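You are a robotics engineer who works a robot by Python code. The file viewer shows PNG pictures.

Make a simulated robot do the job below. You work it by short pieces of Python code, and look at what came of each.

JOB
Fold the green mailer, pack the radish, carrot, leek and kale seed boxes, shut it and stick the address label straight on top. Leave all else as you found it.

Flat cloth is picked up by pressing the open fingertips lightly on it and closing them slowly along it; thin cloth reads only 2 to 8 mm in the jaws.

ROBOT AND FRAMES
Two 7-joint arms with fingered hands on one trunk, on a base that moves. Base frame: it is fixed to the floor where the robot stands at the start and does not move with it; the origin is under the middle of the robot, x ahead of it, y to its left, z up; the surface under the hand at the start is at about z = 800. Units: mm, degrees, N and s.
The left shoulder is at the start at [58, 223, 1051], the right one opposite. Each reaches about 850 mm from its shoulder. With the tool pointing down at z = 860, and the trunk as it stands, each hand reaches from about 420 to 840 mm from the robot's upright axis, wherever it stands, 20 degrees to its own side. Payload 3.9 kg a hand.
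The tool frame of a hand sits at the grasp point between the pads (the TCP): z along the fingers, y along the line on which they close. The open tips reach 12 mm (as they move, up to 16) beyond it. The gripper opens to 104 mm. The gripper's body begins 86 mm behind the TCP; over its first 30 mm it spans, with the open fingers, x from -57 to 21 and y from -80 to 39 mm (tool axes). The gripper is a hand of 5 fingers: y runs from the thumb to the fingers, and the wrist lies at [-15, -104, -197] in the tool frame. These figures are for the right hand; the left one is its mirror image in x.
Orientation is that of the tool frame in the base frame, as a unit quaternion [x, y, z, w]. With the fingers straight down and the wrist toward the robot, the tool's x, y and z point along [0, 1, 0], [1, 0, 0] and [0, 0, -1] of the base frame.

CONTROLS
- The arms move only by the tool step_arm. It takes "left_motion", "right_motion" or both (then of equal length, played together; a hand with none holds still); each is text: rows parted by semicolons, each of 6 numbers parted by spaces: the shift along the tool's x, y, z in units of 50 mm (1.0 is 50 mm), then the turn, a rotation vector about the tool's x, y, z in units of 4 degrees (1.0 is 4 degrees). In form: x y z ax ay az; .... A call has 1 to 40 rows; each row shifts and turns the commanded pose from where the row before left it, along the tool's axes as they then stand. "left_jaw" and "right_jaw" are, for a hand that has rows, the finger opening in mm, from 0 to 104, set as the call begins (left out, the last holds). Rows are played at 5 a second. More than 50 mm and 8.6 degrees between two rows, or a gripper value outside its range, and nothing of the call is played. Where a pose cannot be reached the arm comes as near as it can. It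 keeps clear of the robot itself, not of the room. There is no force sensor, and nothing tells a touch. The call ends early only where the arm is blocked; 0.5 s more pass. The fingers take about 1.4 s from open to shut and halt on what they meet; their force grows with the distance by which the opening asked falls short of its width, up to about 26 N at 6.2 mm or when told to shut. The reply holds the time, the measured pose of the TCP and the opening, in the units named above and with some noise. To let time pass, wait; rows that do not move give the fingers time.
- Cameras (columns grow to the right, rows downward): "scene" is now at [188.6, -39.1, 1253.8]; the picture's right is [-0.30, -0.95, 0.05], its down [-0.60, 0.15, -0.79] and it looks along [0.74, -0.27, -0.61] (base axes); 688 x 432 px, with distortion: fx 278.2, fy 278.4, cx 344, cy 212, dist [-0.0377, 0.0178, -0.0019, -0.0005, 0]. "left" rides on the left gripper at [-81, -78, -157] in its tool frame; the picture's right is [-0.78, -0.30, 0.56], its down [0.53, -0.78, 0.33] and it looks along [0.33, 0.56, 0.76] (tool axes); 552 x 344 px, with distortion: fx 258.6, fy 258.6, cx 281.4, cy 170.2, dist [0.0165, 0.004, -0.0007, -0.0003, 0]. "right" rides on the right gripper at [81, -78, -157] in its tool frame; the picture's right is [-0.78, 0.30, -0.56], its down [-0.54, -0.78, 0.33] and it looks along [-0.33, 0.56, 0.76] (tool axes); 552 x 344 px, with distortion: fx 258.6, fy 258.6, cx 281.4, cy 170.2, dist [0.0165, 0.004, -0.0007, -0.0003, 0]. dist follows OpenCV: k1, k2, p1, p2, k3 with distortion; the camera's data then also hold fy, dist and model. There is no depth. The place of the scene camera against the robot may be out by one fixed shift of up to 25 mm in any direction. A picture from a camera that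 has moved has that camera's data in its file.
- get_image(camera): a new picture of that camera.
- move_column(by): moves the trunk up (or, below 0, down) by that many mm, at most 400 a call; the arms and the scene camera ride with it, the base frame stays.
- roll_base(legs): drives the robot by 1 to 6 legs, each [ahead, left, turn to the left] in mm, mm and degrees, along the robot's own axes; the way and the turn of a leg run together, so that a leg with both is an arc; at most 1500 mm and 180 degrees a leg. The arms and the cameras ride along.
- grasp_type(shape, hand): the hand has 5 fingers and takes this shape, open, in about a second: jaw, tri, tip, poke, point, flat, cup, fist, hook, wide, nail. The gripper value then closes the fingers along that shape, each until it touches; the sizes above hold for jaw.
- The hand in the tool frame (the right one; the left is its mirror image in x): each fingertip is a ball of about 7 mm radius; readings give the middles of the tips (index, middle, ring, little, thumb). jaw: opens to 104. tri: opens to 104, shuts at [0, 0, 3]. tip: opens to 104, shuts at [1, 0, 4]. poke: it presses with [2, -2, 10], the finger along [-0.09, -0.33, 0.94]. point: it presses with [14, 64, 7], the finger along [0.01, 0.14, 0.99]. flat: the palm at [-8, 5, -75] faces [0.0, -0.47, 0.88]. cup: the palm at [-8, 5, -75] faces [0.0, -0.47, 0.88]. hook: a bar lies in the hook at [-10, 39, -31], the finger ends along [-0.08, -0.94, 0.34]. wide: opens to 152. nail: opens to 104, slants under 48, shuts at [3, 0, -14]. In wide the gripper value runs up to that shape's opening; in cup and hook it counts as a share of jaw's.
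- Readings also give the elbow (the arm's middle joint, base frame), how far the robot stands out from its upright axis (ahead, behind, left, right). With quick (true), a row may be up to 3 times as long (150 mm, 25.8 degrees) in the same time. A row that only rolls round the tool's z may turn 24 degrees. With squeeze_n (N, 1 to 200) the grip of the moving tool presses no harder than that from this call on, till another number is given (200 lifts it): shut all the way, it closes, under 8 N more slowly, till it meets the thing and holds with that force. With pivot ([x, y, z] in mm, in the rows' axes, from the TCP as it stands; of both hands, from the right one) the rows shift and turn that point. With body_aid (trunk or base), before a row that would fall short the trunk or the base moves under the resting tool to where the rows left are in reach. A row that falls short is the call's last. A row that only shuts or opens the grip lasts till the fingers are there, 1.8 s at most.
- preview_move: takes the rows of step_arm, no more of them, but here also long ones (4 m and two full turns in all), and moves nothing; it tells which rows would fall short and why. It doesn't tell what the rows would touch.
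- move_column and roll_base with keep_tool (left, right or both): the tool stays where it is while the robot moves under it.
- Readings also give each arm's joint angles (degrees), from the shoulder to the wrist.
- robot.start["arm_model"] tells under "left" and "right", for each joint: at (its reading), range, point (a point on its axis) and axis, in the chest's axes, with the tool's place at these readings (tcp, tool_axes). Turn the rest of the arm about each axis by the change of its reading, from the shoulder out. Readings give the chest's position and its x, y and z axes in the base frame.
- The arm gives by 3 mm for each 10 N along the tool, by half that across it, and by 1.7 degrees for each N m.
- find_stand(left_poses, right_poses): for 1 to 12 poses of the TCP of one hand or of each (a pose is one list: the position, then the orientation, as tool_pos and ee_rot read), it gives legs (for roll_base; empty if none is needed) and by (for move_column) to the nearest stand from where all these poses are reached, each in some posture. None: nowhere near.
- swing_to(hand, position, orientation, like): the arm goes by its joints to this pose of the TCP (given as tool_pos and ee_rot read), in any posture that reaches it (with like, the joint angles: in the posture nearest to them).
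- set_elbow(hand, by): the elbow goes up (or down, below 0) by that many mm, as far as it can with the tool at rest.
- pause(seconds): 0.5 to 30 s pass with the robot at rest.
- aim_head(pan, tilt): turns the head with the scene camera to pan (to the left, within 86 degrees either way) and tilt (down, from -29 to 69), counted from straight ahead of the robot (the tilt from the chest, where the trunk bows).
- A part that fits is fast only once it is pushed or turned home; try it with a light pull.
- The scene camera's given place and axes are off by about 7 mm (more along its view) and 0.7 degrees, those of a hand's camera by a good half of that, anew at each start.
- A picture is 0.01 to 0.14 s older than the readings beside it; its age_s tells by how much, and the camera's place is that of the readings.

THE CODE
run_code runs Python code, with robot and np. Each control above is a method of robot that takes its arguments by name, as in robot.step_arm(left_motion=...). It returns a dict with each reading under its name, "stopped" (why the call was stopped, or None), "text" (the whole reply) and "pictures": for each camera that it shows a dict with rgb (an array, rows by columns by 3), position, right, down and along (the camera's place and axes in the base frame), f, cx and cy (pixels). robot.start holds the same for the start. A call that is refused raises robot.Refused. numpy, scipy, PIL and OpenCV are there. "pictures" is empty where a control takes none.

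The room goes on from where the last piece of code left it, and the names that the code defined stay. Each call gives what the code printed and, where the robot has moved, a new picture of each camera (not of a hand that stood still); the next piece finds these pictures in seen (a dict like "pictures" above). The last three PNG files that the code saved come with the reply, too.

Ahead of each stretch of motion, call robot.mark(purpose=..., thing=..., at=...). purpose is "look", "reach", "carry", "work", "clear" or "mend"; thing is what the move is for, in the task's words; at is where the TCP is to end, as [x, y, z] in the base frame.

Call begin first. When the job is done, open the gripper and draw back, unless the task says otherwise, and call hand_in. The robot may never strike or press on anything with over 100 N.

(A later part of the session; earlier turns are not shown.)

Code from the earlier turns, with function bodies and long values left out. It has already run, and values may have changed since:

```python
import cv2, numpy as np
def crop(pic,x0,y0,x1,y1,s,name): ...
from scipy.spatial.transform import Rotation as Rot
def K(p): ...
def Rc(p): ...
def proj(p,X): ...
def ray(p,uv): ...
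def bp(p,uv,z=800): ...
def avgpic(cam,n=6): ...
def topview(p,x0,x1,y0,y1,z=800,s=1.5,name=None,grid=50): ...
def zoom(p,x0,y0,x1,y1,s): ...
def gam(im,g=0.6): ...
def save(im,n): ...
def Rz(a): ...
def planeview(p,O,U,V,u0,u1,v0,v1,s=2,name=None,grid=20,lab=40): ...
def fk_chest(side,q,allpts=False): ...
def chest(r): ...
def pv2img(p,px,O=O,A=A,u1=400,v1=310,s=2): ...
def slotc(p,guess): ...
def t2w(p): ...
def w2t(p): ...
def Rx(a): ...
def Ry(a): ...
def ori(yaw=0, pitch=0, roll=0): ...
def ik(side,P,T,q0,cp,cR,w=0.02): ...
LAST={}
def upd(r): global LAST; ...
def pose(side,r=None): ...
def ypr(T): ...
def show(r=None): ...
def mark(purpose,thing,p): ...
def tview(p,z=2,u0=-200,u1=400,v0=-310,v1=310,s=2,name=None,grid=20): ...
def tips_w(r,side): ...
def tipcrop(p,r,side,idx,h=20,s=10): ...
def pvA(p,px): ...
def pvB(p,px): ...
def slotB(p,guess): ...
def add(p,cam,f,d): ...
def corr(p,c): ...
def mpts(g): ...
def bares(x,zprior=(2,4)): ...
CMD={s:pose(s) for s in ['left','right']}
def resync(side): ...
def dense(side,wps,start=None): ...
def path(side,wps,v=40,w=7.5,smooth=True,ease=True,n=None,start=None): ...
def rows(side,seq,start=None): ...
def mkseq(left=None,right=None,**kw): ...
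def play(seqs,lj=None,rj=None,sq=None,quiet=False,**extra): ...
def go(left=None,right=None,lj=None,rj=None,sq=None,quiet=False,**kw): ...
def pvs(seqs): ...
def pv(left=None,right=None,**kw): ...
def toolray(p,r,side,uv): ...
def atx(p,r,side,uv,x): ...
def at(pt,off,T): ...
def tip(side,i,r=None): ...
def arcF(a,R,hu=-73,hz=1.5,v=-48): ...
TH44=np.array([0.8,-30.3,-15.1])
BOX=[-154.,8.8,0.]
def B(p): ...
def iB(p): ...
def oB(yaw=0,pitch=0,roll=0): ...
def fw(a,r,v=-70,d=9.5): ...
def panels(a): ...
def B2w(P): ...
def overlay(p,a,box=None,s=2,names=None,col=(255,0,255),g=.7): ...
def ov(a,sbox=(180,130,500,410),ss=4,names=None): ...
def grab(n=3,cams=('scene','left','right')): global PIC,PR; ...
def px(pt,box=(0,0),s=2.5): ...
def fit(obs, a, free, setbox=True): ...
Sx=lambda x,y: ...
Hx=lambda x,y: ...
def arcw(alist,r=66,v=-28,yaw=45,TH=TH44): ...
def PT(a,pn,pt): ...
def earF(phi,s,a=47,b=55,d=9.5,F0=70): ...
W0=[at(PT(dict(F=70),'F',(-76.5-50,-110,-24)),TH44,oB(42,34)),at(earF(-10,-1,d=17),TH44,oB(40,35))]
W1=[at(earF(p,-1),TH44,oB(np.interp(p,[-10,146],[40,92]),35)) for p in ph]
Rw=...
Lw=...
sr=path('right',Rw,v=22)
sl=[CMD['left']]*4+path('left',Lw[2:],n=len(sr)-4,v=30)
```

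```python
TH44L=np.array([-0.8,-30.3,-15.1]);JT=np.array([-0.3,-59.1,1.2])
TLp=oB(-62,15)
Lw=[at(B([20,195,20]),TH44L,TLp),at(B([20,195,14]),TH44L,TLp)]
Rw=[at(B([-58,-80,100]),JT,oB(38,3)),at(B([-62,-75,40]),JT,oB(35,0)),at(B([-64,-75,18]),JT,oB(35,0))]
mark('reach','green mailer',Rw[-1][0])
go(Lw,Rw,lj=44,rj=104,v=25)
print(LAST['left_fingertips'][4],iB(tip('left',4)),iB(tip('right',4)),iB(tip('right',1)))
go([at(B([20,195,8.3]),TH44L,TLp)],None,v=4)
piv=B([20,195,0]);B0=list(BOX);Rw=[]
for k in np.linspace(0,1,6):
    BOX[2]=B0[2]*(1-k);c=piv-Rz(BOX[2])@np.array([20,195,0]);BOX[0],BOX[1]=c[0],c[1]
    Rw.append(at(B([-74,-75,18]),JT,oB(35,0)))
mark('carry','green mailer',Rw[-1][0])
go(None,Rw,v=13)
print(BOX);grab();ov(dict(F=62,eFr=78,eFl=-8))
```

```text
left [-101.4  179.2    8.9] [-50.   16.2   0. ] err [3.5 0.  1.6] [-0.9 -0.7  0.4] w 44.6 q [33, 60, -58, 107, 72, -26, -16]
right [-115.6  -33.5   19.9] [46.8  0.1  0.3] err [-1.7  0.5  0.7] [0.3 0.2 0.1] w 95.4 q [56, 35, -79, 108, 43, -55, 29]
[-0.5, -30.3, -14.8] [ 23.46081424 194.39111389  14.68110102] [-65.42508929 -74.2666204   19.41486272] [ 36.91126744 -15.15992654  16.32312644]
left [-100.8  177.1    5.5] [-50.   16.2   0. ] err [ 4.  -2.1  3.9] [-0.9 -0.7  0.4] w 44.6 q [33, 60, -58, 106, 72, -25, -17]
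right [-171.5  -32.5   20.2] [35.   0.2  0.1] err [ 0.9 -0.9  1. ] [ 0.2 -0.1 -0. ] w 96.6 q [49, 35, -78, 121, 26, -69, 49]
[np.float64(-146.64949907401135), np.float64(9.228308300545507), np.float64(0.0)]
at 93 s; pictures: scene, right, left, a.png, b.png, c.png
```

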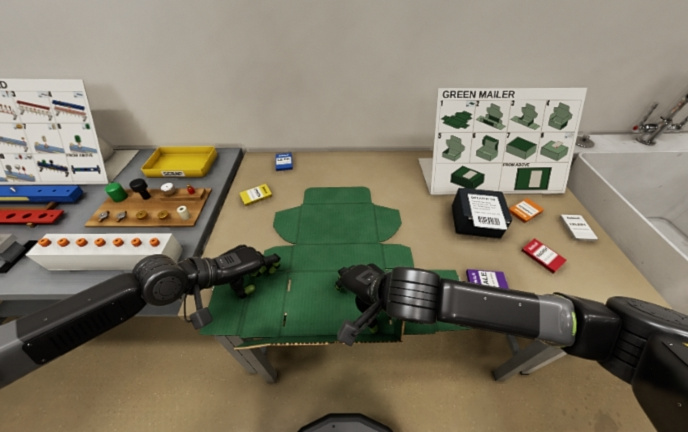

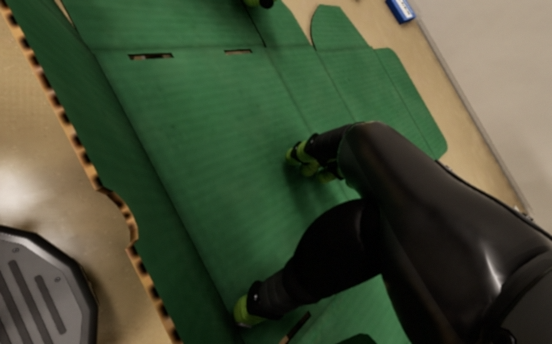

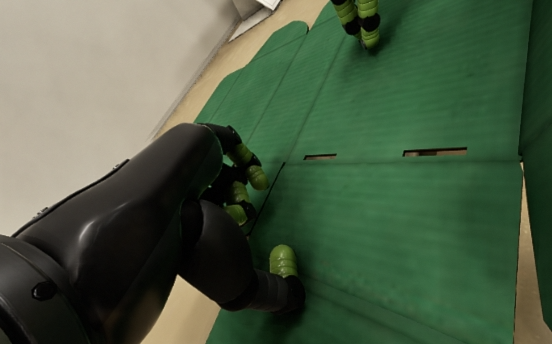

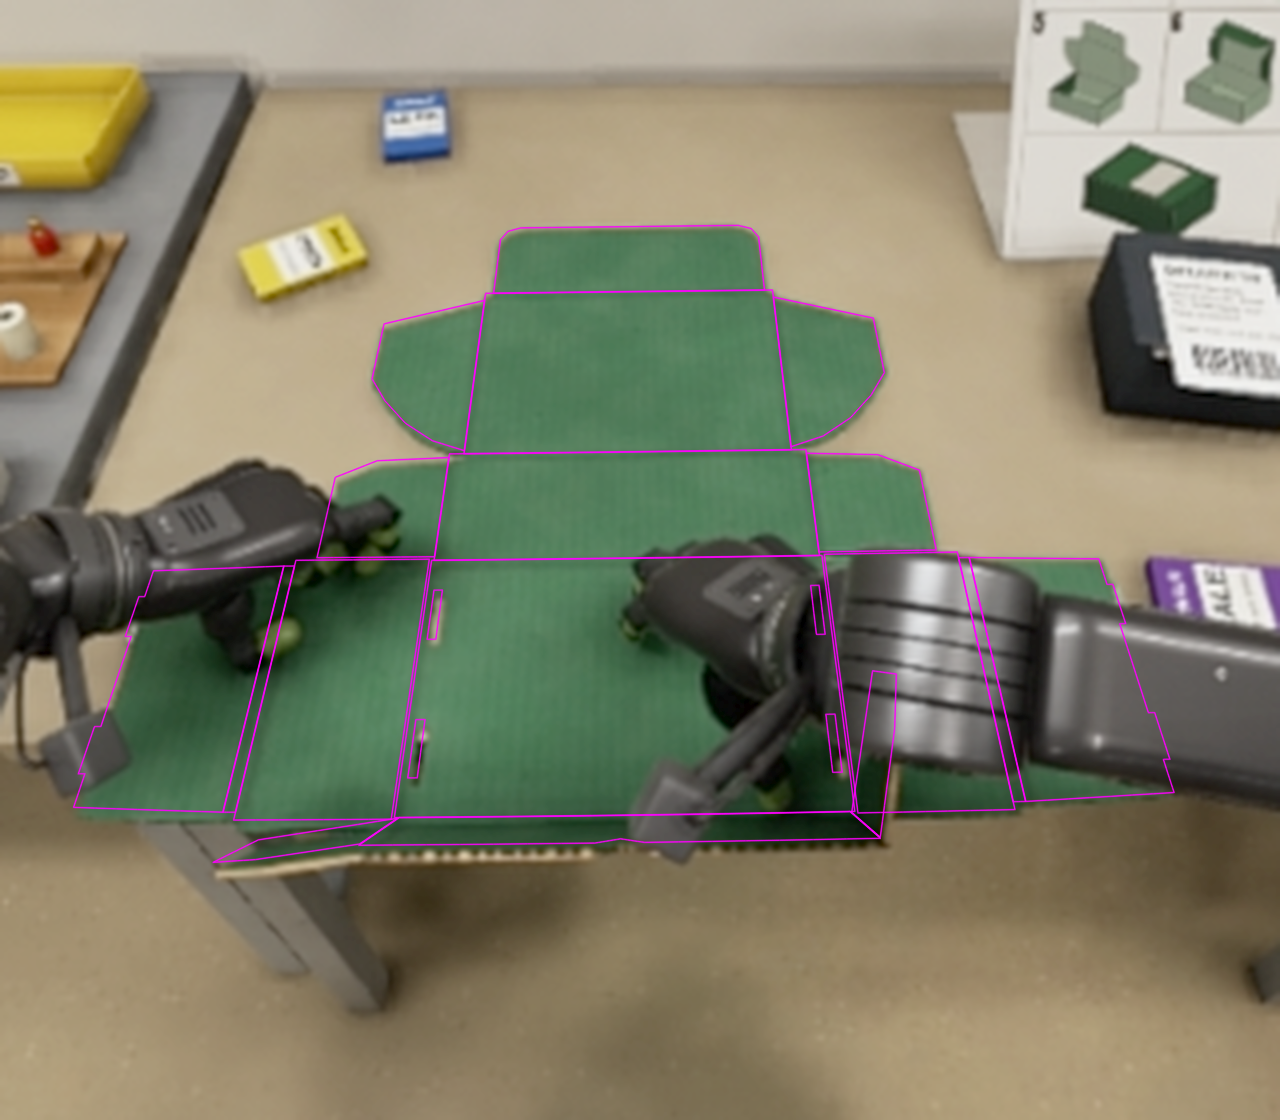

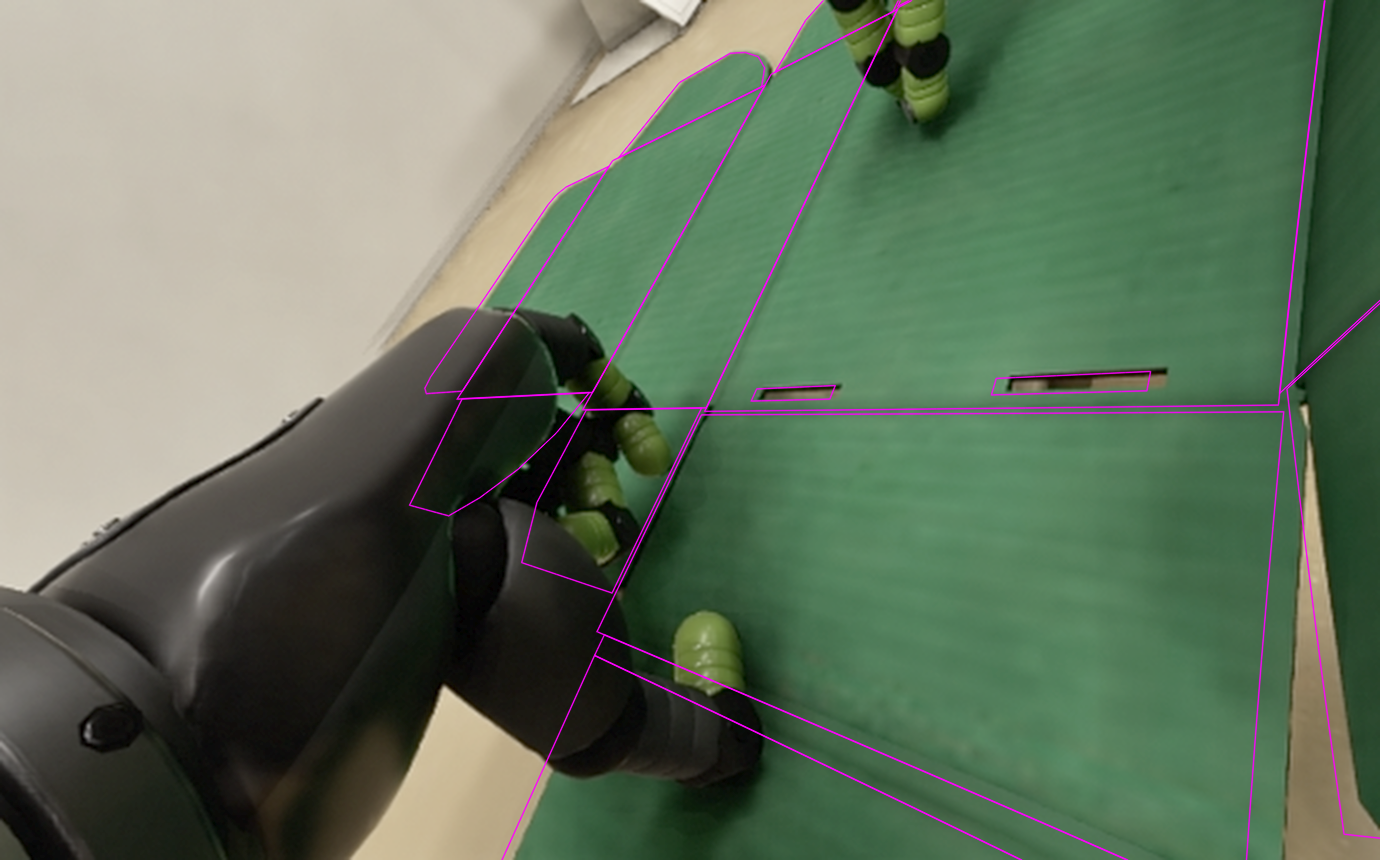

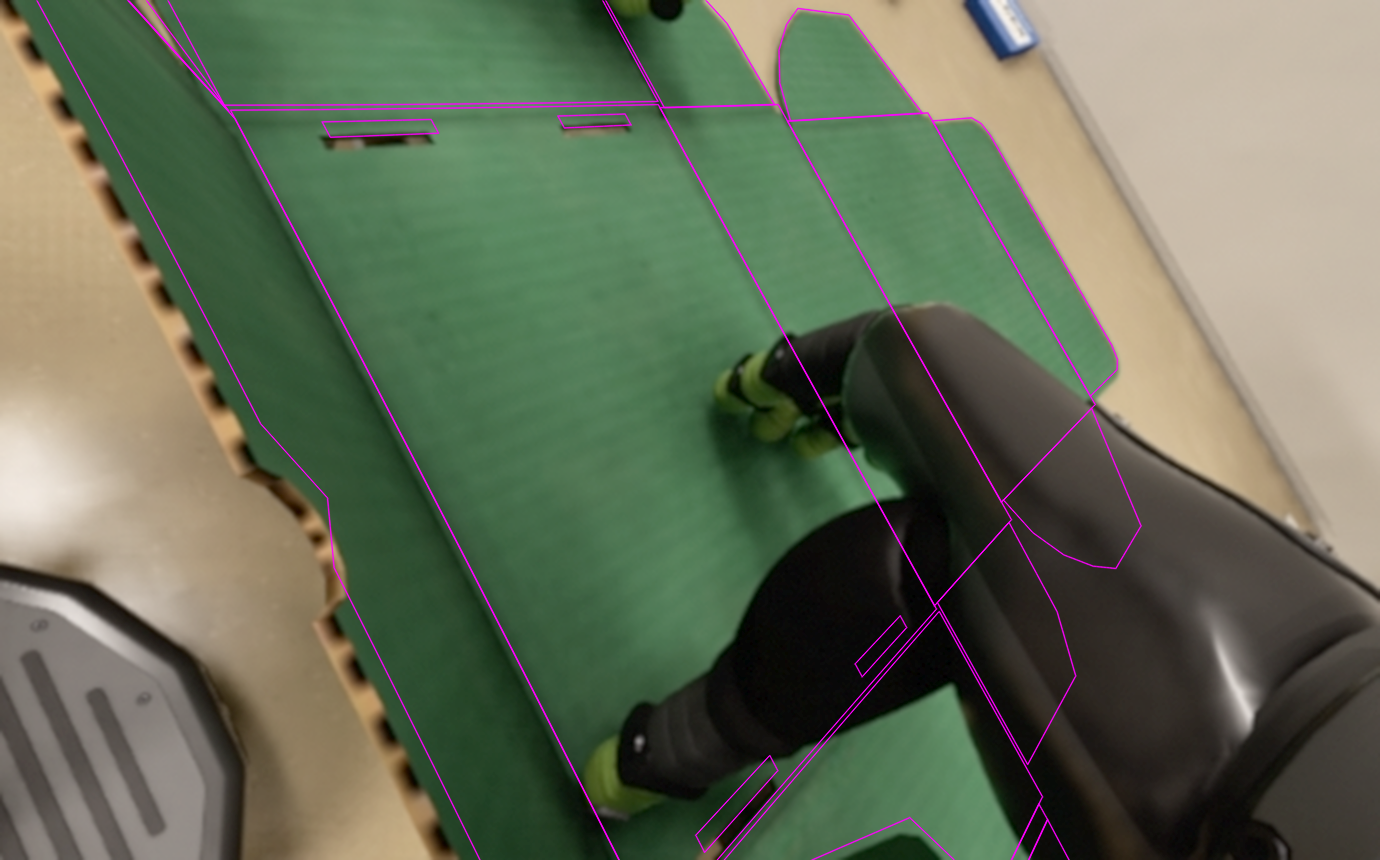

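```python
obs=[('left','base',(-40,111.5),Hx(1088,381)),('left','base',(40,111.5),Hx(800,391)),('right','base',(-40,111.5),Hx(379,141)),('right','base',(40,111.5),Hx(597,130)),
('scene','F',(-157,115.4),Sx(362,857)),('scene','F',(-157,-115.4),Sx(884,845)),('scene','Il',(-70.6,285.5),Sx(80,815)),('scene','fl',(276,178),Sx(385,325)),('scene','fr',(276,-178),Sx(875,319)),
('right','F',(-157,11),Hx(243,476)),('right','F',(-157,-11),Hx(325,620)),('scene','eFl',(-139,187),Sx(218,877))]
ANGS=fit(obs,dict(F=60,eFl=-8,eFr=78),['u','v','a','F','eFl'])
save(gam(zoom(PIC['scene'],370,280,430,360,10)),'a.png')
```

```text
{'u': -148.2, 'v': 5.4, 'a': 0.8, 'F': 60.2, 'eFl': -8.2} res [-1.7 -5.6  0.8 -2.6  0.1 -0.1 -1.6 -0.8  1.9  0.4  2.1 -0.4 -0.3  0.7 -0.6  0.6 -0.6 -0.6  0.5 -1.1 -1.4 -0.1  1.1 -0.1]
at 93 s; pictures: a.png
```

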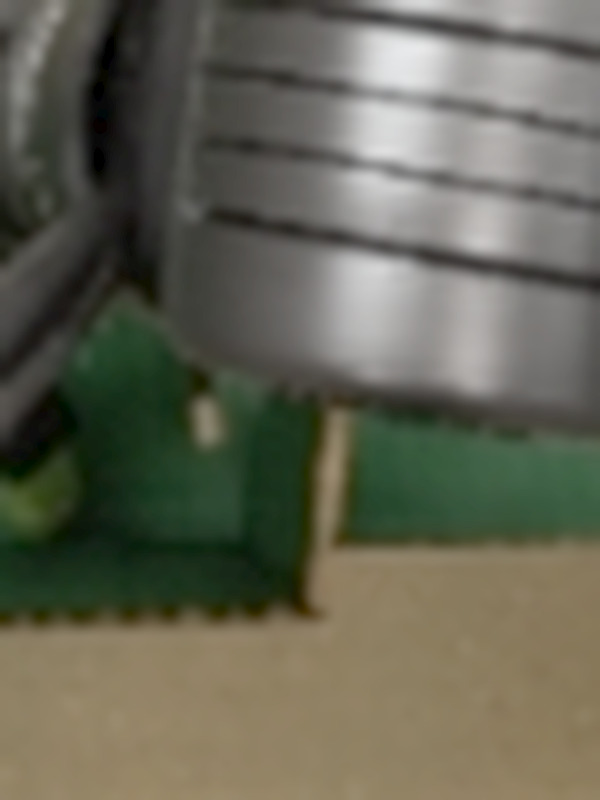

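```python
def handcaps(shape,op,side):
    C=[]
    def cap(n,a,b,r): C.append((n,np.array(a,float),np.array(b,float),r))
    cap('wrist',(-15,-104,-197),(-15,-104,-197),50);cap('flange',(-15,-100,-192),(-15,-60,-138),33)
    cap('palm',(-3,-45,-120),(3,22,-78),16);cap('palm',(-18,-45,-120),(-18,24,-78),17);cap('palm',(-35,-45,-120),(-41,20,-82),16)
    cap('cam',(84,-83,-164),(84,-83,-164),24);cap('brk',(81,-82,-163),(5,-80,-165),8);cap('cable',(84,-100,-185),(40,-125,-205),6)
    t=np.clip(op/104,0,1);I=lambda v:np.interp(t,[0,30/104,1],v)
    h=op/2+7.3
    def finger(n,x,dz=0,tipp=None):
        pip=(x,I([35,42,47]),I([-29,-31,-37])+dz);dip=(x,I([22,35,54]),I([-7,-10,-16])+dz);tp=(x,h,4+dz)
        cap(n,(x,22,-76+dz*.3),pip,9);cap(n,pip,dip,8);cap(n+'T',dip,tp,7)
    def curled(n,x,dz):
        cap(n,(x,22,-76+dz*.3),(x,38,-38+dz),9);cap(n,(x,38,-38+dz),(x,16,-33+dz),8);cap(n,(x,16,-33+dz),(x,-3,-47+dz),7)
    if shape=='nail' and op<50:
        pip=(1,h*.55+33,-42);dip=(1,h+12,-24);cap('idx',(5,22,-76),pip,9);cap('idx',pip,dip,8);cap('idxT',dip,(1,h,-13.5),7)
        ip=(1,-h-24,-28);mcp=(0,-45-h*.25,-62);cap('th',(0,-35,-95),mcp,14);cap('th',mcp,ip,10);cap('thT',ip,(1,-h-1,-15),8.5)
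    else:
        finger('idx',6 if shape=='jaw' else 1)
        ip=(0,I([-22,-33,-54]),I([-20,-22,-26]));mcp=(0,I([-33,-38,-48]),I([-54,-56,-58]));cap('th',(0,-35,-95),mcp,14);cap('th',mcp,ip,10);cap('thT',ip,(0,-h,2.5),8)
    if shape=='jaw':
        finger('mid',-11);finger('ring',-27.5,-4);finger('lit',-43,-17)
    else:
        curled('mid',-9,0);curled('ring',-25,-7);curled('lit',-39,-15)
    if side=='left': C=[(n,a*[-1,1,1],b*[-1,1,1],r) for n,a,b,r in C]
    return C
def handpts(shape,op,side,P,T,caps=None):
    N=[];X=[];R=[]
    for n,a,b,r in (caps or handcaps(shape,op,side)):
        k=max(1,int(np.linalg.norm(b-a)/5)+1)
        for t in np.linspace(0,1,k): N.append(n);X.append(a+(b-a)*t);R.append(r)
    return N,P+np.array(X)@T.T,np.array(R)
def hh(h1,h2):
    d=np.linalg.norm(h1[1][:,None]-h2[1][None],axis=2)-h1[2][:,None]-h2[2][None];i,j=np.unravel_index(d.argmin(),d.shape)
    return round(d[i,j]),h1[0][i],h2[0][j]
def polyd(X,P):
    n=np.cross(P[1]-P[0],P[-1]-P[0]);n/=np.linalg.norm(n);e1=(P[1]-P[0])/np.linalg.norm(P[1]-P[0]);e2=np.cross(n,e1)
    Q=np.c_[(P-P[0])@e1,(P-P[0])@e2].astype(np.float32);Y=X-P[0];h=Y@n
    d2=np.array([-cv2.pointPolygonTest(Q,(float(a),float(b)),True) for a,b in zip(Y@e1,Y@e2)])
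    return np.hypot(h,np.clip(d2,0,None))
def hp(h,a,skip=(),lim=6,table=True):
    X=(h[1]-[BOX[0],BOX[1],0])@Rz(BOX[2]);out={}
    for n,P in panels(a).items():
        if n.startswith('slot'): continue
        d=polyd(X,P)-h[2]-1
        for i in np.where(d<lim)[0]:
            k=(h[0][i],n)
            if k in skip or h[0][i] in skip: continue
            out[k]=min(out.get(k,99),round(d[i]))
    if table:
        d=np.hypot(np.clip(h[1][:,2]-.5,0,None),np.clip(-183.5-h[1][:,0],0,None))-h[2]
        for i in np.where(d<lim)[0]: k=(h[0][i],'table');out[k]=min(out.get(k,99),round(d[i]))
    return out
def earF(phi,s,a=47,b=55,d=9.5,F0=60):
    n='l' if s>0 else 'r'
    F=F0+.5*(75/231)*(max(phi,0)/2)*(a/b)*np.cos(np.radians(phi))
    earF.a={'F':F,'eF'+n:phi}
    return PT(earF.a,'eF'+n,(-76.5-a,s*(116+b),-d))
JM=np.array([-10.9,58.6,4]);TRh=oB(35,-1.5)
RH=at(B([-68,-78,12]),JT,TRh);print(iB(RH[0]+TRh@JM))
hR=handpts('jaw',104,'right',*RH)
print(hp(hR,dict(F=60,eFr=78)))
for p in [-8,20,50,80,110,135,150,165]:
    P,T=at(earF(p,1),TH44L,oB(-np.interp(p,[-8,165],[40,100]),35));hL=handpts('nail',44,'left',P,T)
    print(p,iB(earF(p,1)).round(),hh(hL,hR),hp(hL,dict(earF.a,eFr=78)))
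```

```text
[ 34.40102698 -19.23823963   6.11993267]
{('idxT', 'base'): -3, ('thT', 'base'): 0, ('midT', 'base'): -3, ('ringT', 'base'): 1, ('thT', 'F'): 3, ('idxT', 'table'): -1, ('midT', 'table'): -1, ('ringT', 'table'): 3}
-8 [-115.  169.   34.] (150, 'idx', 'cam') {('thT', 'eFl'): 0}
20 [-90. 171.  47.] (143, 'idx', 'palm') {('thT', 'eFl'): 0}
50 [-67. 159.  60.] (122, 'idx', 'palm') {('thT', 'eFl'): 0}
80 [-53. 135.  68.] (96, 'idx', 'palm') {('thT', 'eFl'): 0}
110 [-56. 106.  71.] (73, 'idx', 'palm') {('thT', 'eFl'): 0}
135 [-68.  84.  66.] (62, 'idx', 'cam') {('thT', 'eFl'): 0}
150 [-78.  73.  61.] (50, 'idx', 'cam') {('thT', 'eFl'): 0}
165 [-90.  65.  52.] (43, 'idx', 'cam') {('thT', 'eFl'): 0}
at 93 s; pictures: none, as the robot has not moved
```

```python
P,T=CMD['left'];CMD['left']=(P+[3.2,0,1.6],Rot.from_rotvec(np.radians([-.9,-.7,.4])).as_matrix()@T)
RH=at(B([-68,-76,10]),JT,TRh)
mark('reach','green mailer base',RH[0])
go(None,[at(B([-68,-76,15]),JT,TRh),RH],v=5)
print([iB(tip('right',i)).round(1) for i in (0,1,2,4)])
W0=[at(B([12,200,30]),TH44L,oB(-58,20)),at(B([-50,215,48]),TH44L,oB(-48,30)),at(B([-120,212,42]),TH44L,oB(-40,35)),at(earF(-8,1,d=19)+[0,3,4],TH44L,oB(-40,35))]
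W1=[at(earF(p,1),TH44L,oB(-np.interp(p,[-8,165],[40,100]),35)) for p in [-8,10,30,50,70,90,110,130,150,166]]
s0=path('left',W0,v=28)
print([hp(handpts('nail',44,'left',*q),dict(F=60,eFl=-8,eFr=78)) for q in s0])
sq=s0+path('left',W1,v=15,start=W0[-1]);pvs({'left':sq})
```

```text
right [-166.   -37.6   15.4] [36.  -0.5 -0.1] err [ 1.4 -0.9  5.7] [ 0.5 -0.9  0.2] w 100.2 q [49, 36, -78, 119, 28, -67, 47]
[array([26.3, -4.2, 12.1]), array([ 35.2, -18.3,  11.1]), array([ 45.8, -31.2,  14.3]), array([-66.3, -76.8,  13.8])]
[{}, {}, {}, {}, {}, {}, {}, {('thT', 'eFl'): 4}, {}]
24 rows: every row is in reach
left fingertips at the last pose, as now bent (base frame): [[395.0, 15.0, 885.0], [425.0, 51.0, 893.0], [443.0, 50.0, 898.0], [455.0, 50.0, 903.0], [418.0, 58.0, 852.0]]
at 95 s; pictures: scene, right
```

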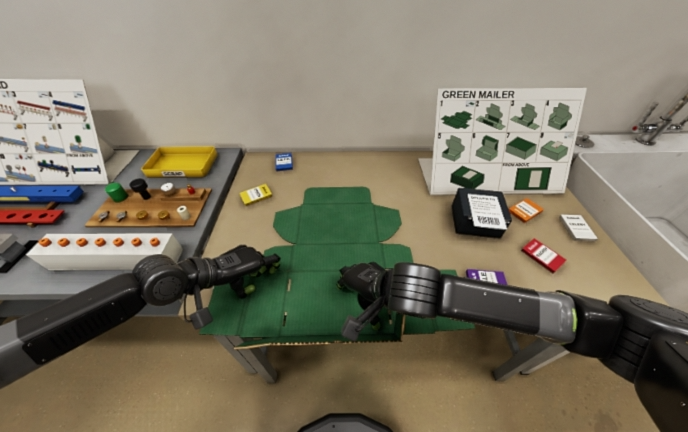

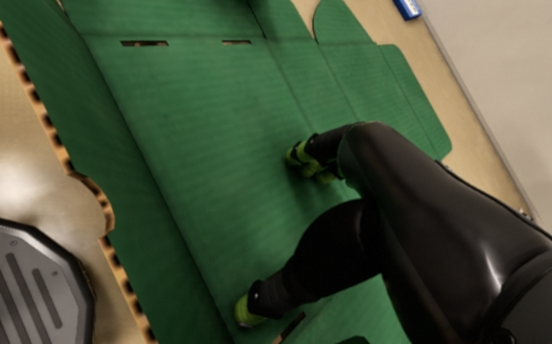

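```python
mark('work','green mailer left front ear',W1[-1][0])
play({'left':sq})
print(iB(tip('left',4)));show()
grab();ov(dict(F=52,eFl=166,eFr=78))
```

```text
left [-245.4   35.8   57.4] [-98.9  35.3  -0.1] err [-1.2  0.   0.7] [-0.3  0.1  0.2] w 44.8 q [19, 41, -40, 109, 109, -60, -74]
[-91.58247542  64.72250415  51.95739206]
left [-245.4   35.8   57.4] [-98.9  35.3  -0.1] nail 44.8 q [19, 41, -40, 109, 109, -60, -74] elb [-431.  424.  153.]
right [-163.6  -38.2   15.5] [35.9 -0.4 -0.2] jaw 100.1 q [49, 36, -78, 119, 28, -67, 47] elb [-319. -404.  207.]
at 101 s; pictures: scene, left, a.png, b.png, c.png
```

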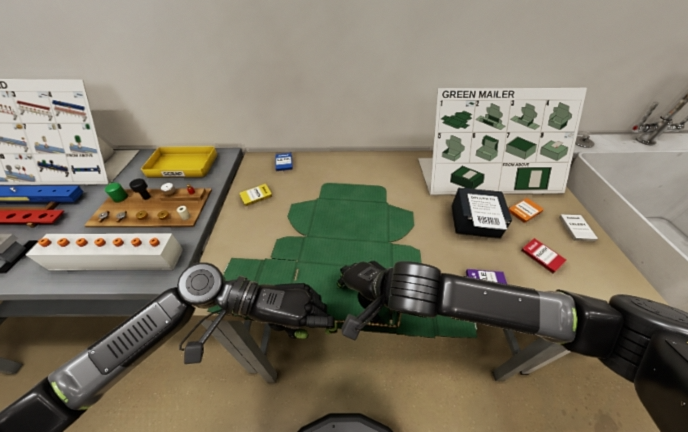

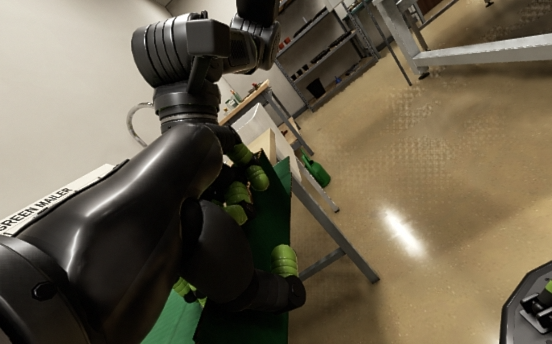

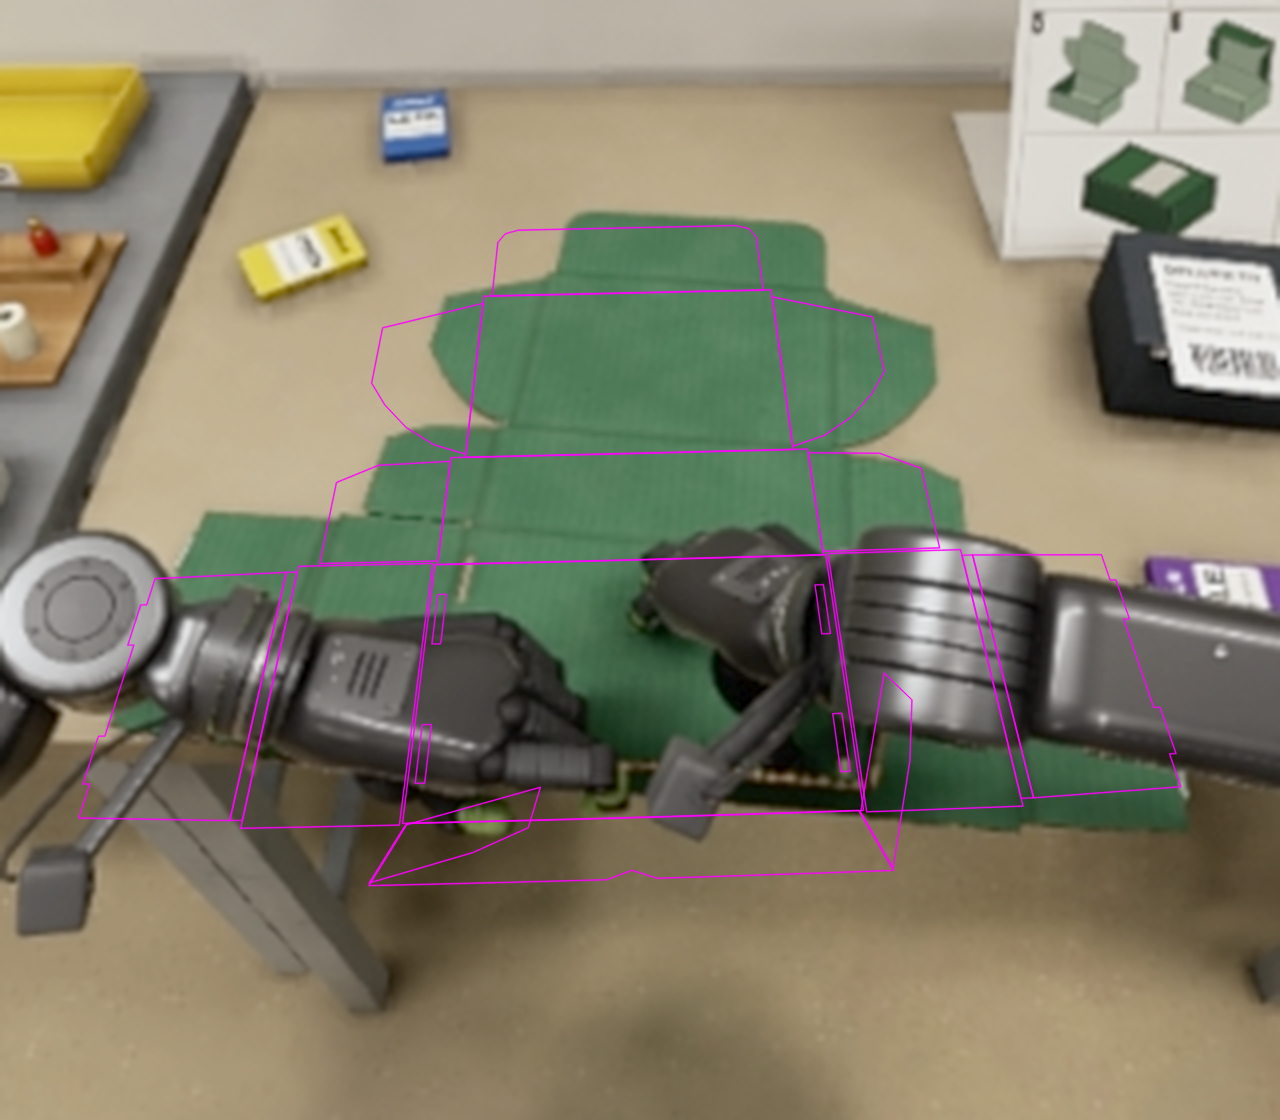

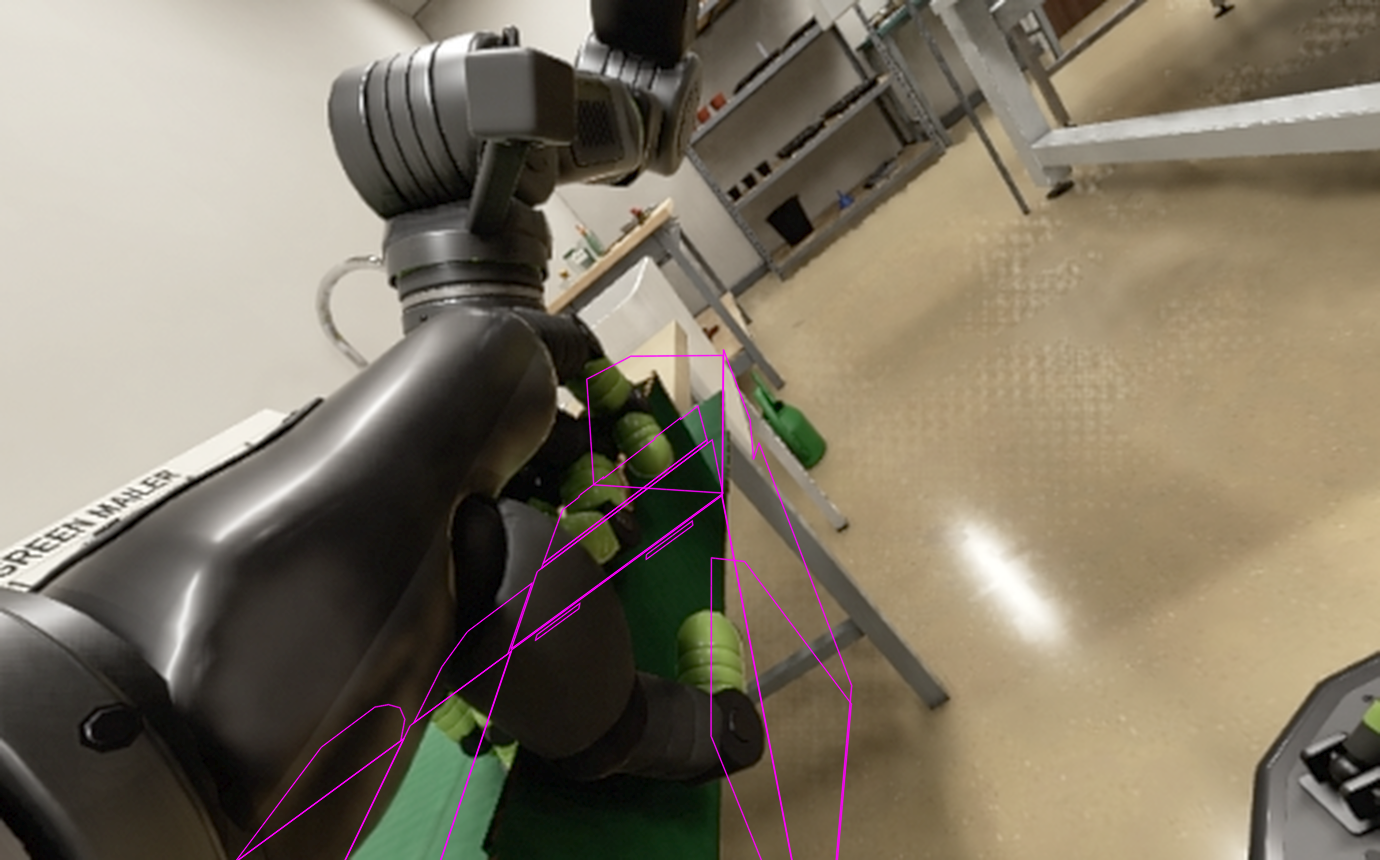

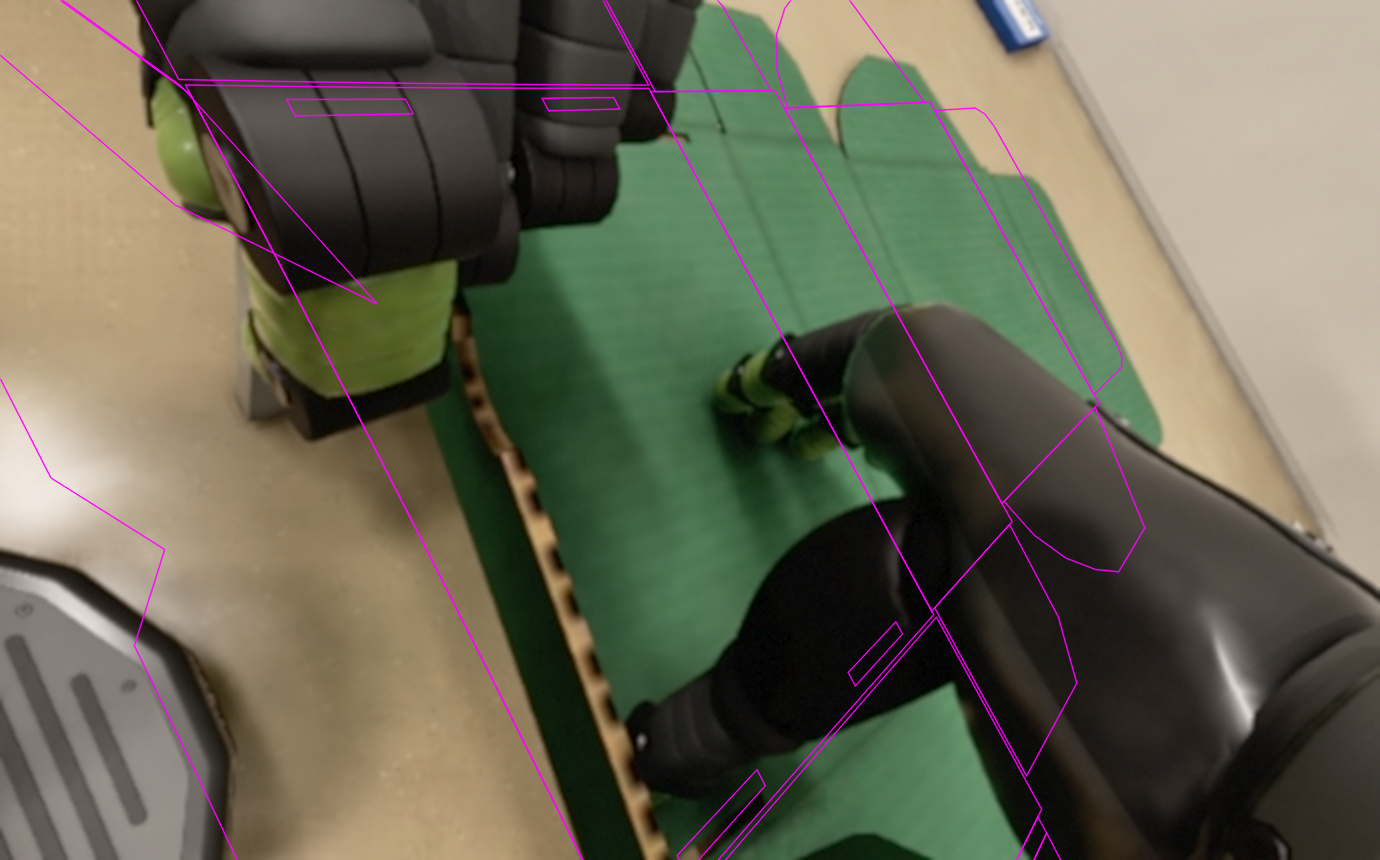

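```python
obs=[('scene','Il',(70.6,285.5),Sx(204,513)),('scene','Ir',(-70.6,-285.5),Sx(1186,830)),('scene','fl',(276,178),Sx(445,298)),('scene','fr',(276,-178),Sx(933,328)),('scene','base',(40,111.5),Sx(467,577)),
('scene','F',(-157,-115.4),Sx(873,782)),('right','F',(-157,-11),Hx(508,455)),('left','F',(-157,-115.4),Hx(653,373))]
ANGS=fit(obs,dict(F=85,eFl=0,eFr=78),['u','v','a','F'])
print(hp(handpts('nail',44,'left',*pose('left')),ANGS,lim=12),hp(handpts('jaw',104,'right',*pose('right')),ANGS,lim=8))
save(np.hstack([overlay(PIC['left'],None,(130,120,340,344),3.5,g=.5),overlay(PIC['left'],ANGS,(130,120,340,344),3.5,g=.5)]),'a.png')
save(np.vstack([overlay(PIC['scene'],None,(190,250,430,360),6,g=.55),overlay(PIC['scene'],ANGS,(190,250,430,360),6,g=.55)]),'b.png')
save(overlay(PIC['right'],ANGS,None,2.5),'c.png')
```

```text
{'u': -135.7, 'v': -3.7, 'a': -6.0, 'F': 77.8} res [ 0.5  0.3  1.5 -0.7  0.3 -0.6 -0.8 -0.6  0.3  0.7  1.8  0.7  0.1 -0.7 -0.  -2.4]
{('th', 'F'): 1, ('mid', 'F'): 8, ('ring', 'F'): 11, ('th', 'eFl'): 4} {('idxT', 'base'): 2, ('thT', 'base'): 3, ('midT', 'base'): 2, ('ringT', 'base'): 6, ('thT', 'F'): 2, ('idxT', 'table'): 4, ('midT', 'table'): 4, ('ringT', 'table'): 8}
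at 101 s; pictures: a.png, b.png, c.png
```

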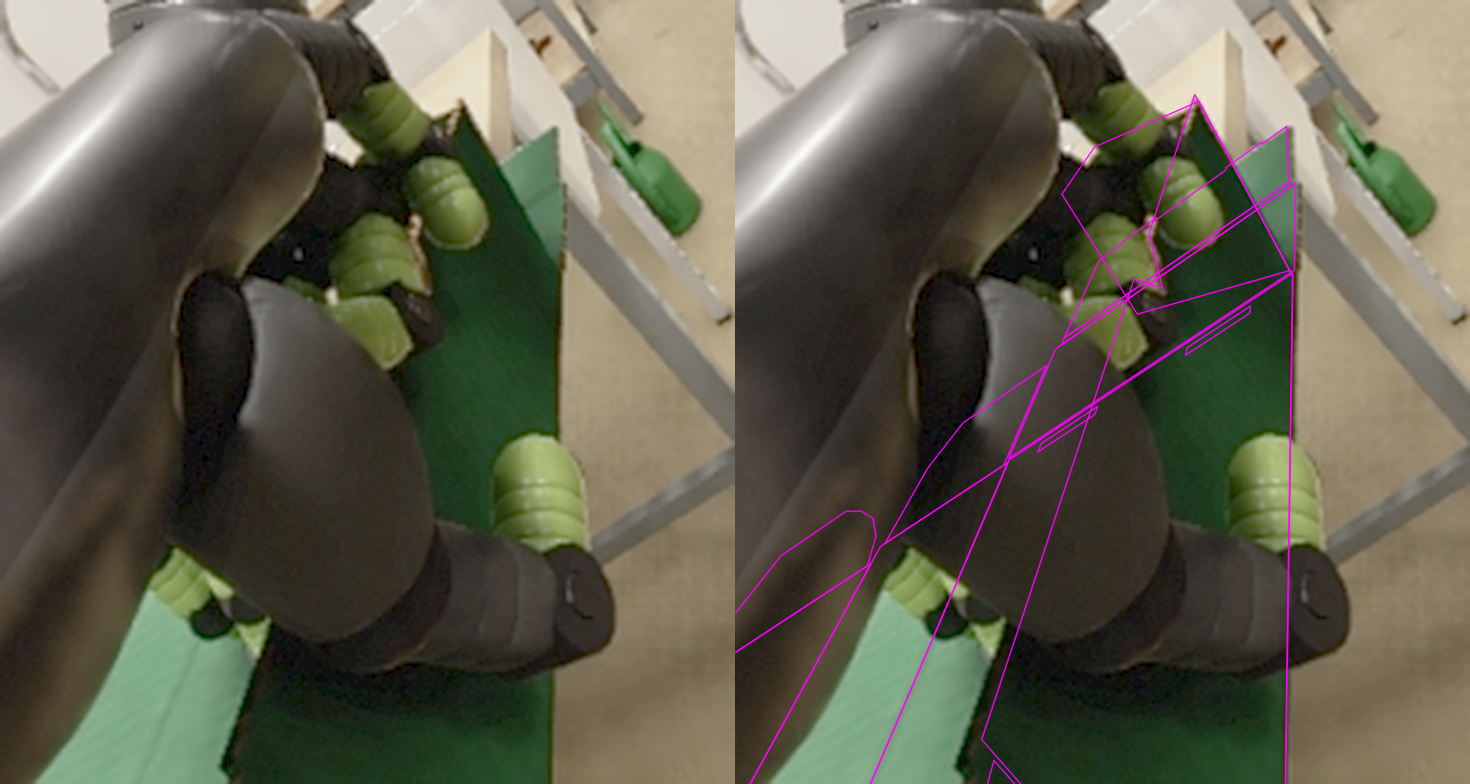

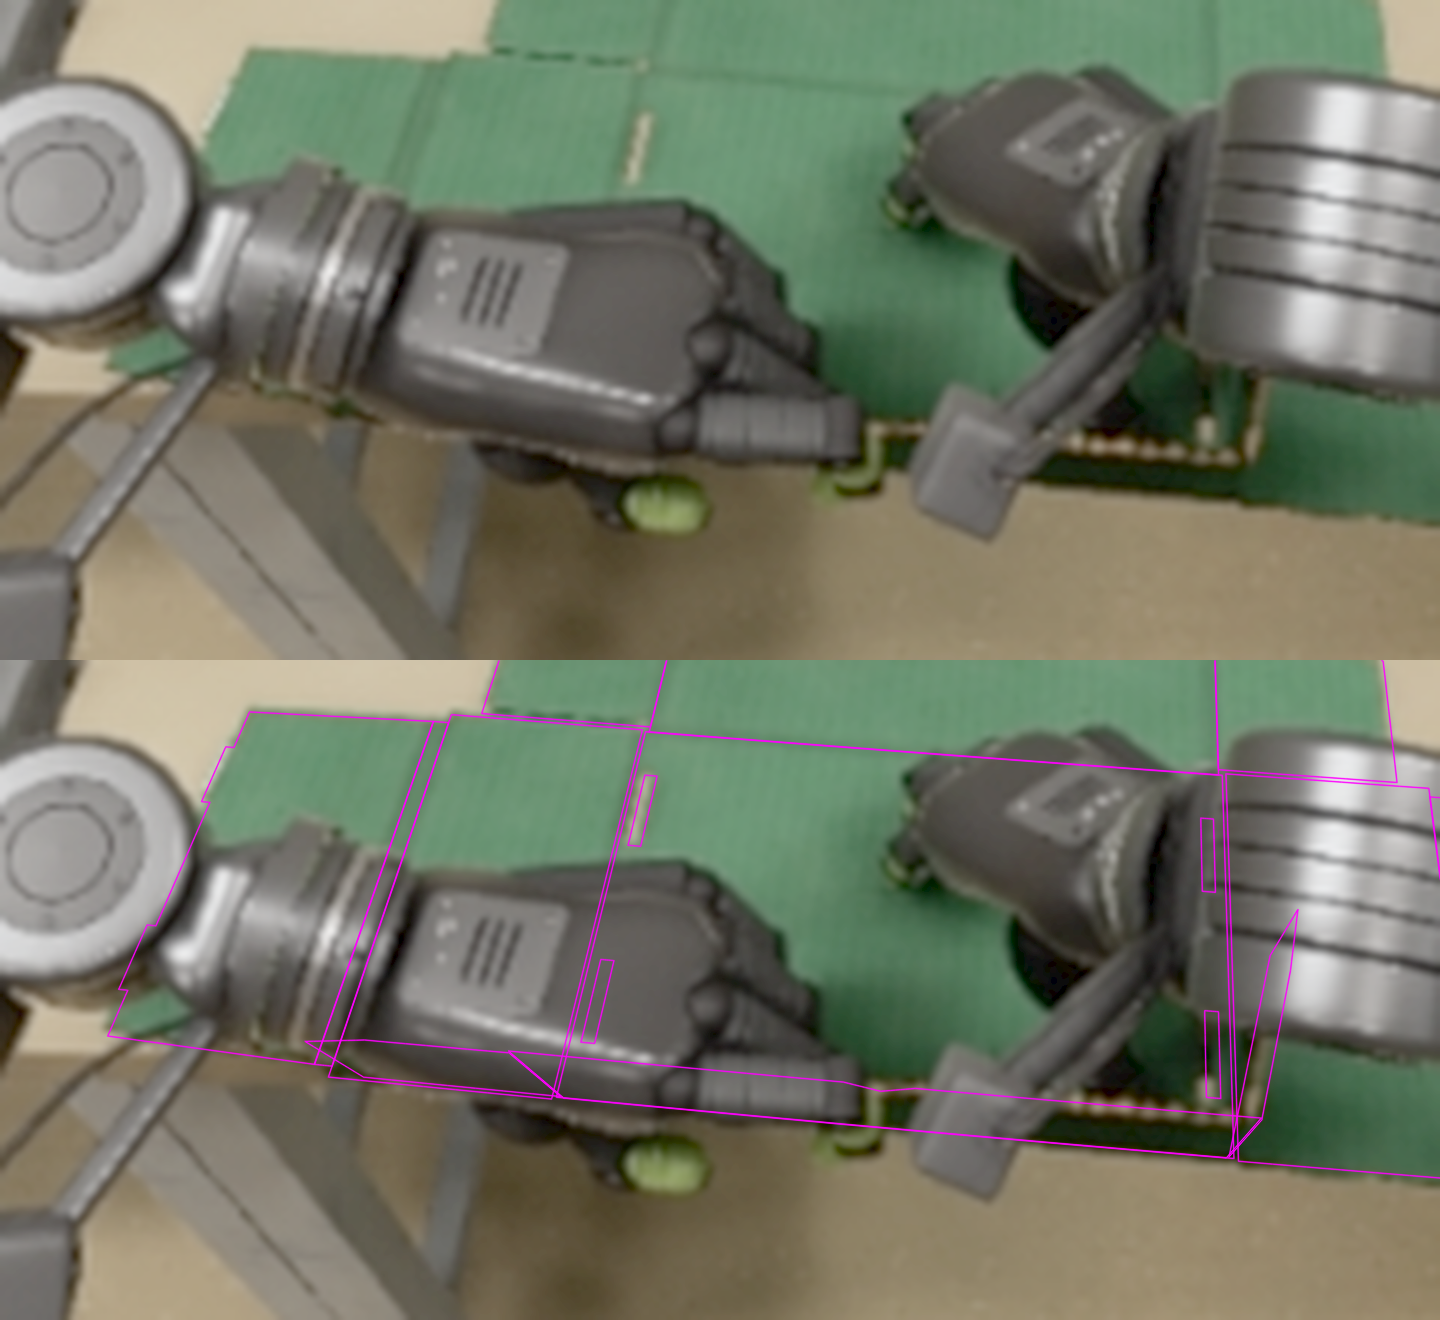

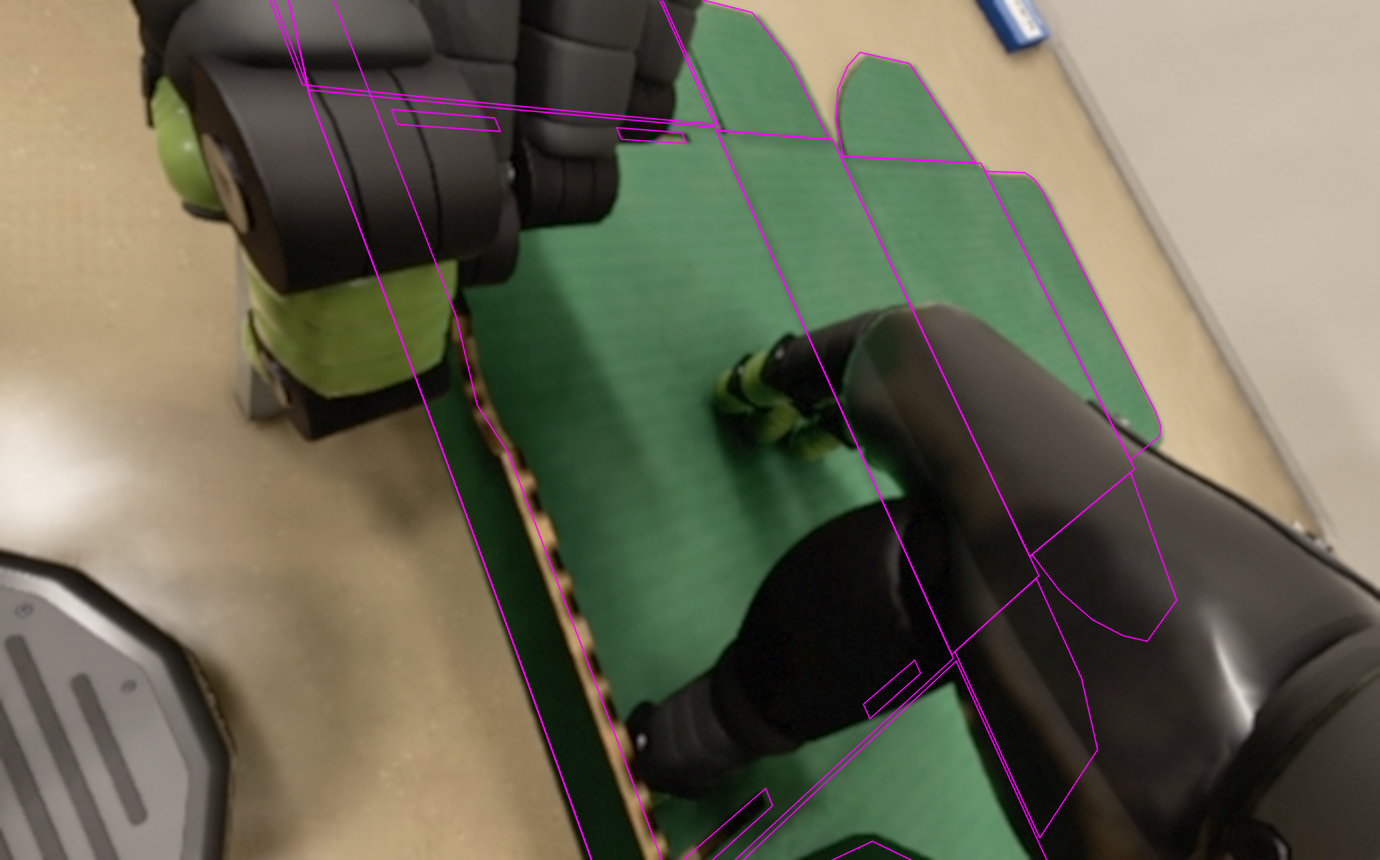

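```python
W0=[at(B([-128,80,50]),TH44L,oB(-78,35)),at(B([-140,125,46]),TH44L,oB(-58,35)),at(B([-134,165,42]),TH44L,oB(-42,35))]
s0=path('left',W0,v=25)
print([hp(handpts('nail',44,'left',*q),dict(F=62,eFl=-3,eFr=78)) for q in s0])
mark('mend','green mailer left front ear',W0[-1][0])
play({'left':s0});show()
grab(4);ov(dict(F=62,eFl=-3,eFr=78))
```

```text
[{('idxT', 'F'): 4, ('th', 'F'): -11, ('thT', 'F'): 1, ('th', 'eFl'): -5}, {('idxT', 'F'): 4, ('th', 'F'): -3, ('th', 'eFl'): -1}, {('idxT', 'F'): 3}, {('idxT', 'F'): 1}, {('idxT', 'F'): 0}, {('idxT', 'F'): -2, ('mid', 'F'): 6}, {('idxT', 'F'): -1}, {('idxT', 'eFl'): 5}, {}]
left [-230.9  150.9   48.4] [-47.9  35.6  -0.3] err [-2.1  0.9  1.4] [-0.6 -0.2 -0.1] w 43.3 q [-20, 63, -23, 128, 75, -3, -35]
left [-230.9  150.9   48.4] [-47.9  35.6  -0.3] nail 43.3 q [-20, 63, -23, 128, 75, -3, -35] elb [-561.  507.  242.]
right [-164.8  -37.3   15.2] [36.  -0.3 -0.1] jaw 97.8 q [49, 36, -78, 119, 28, -67, 47] elb [-319. -404.  207.]
at 104 s; pictures: scene, left, a.png, b.png, c.png
```

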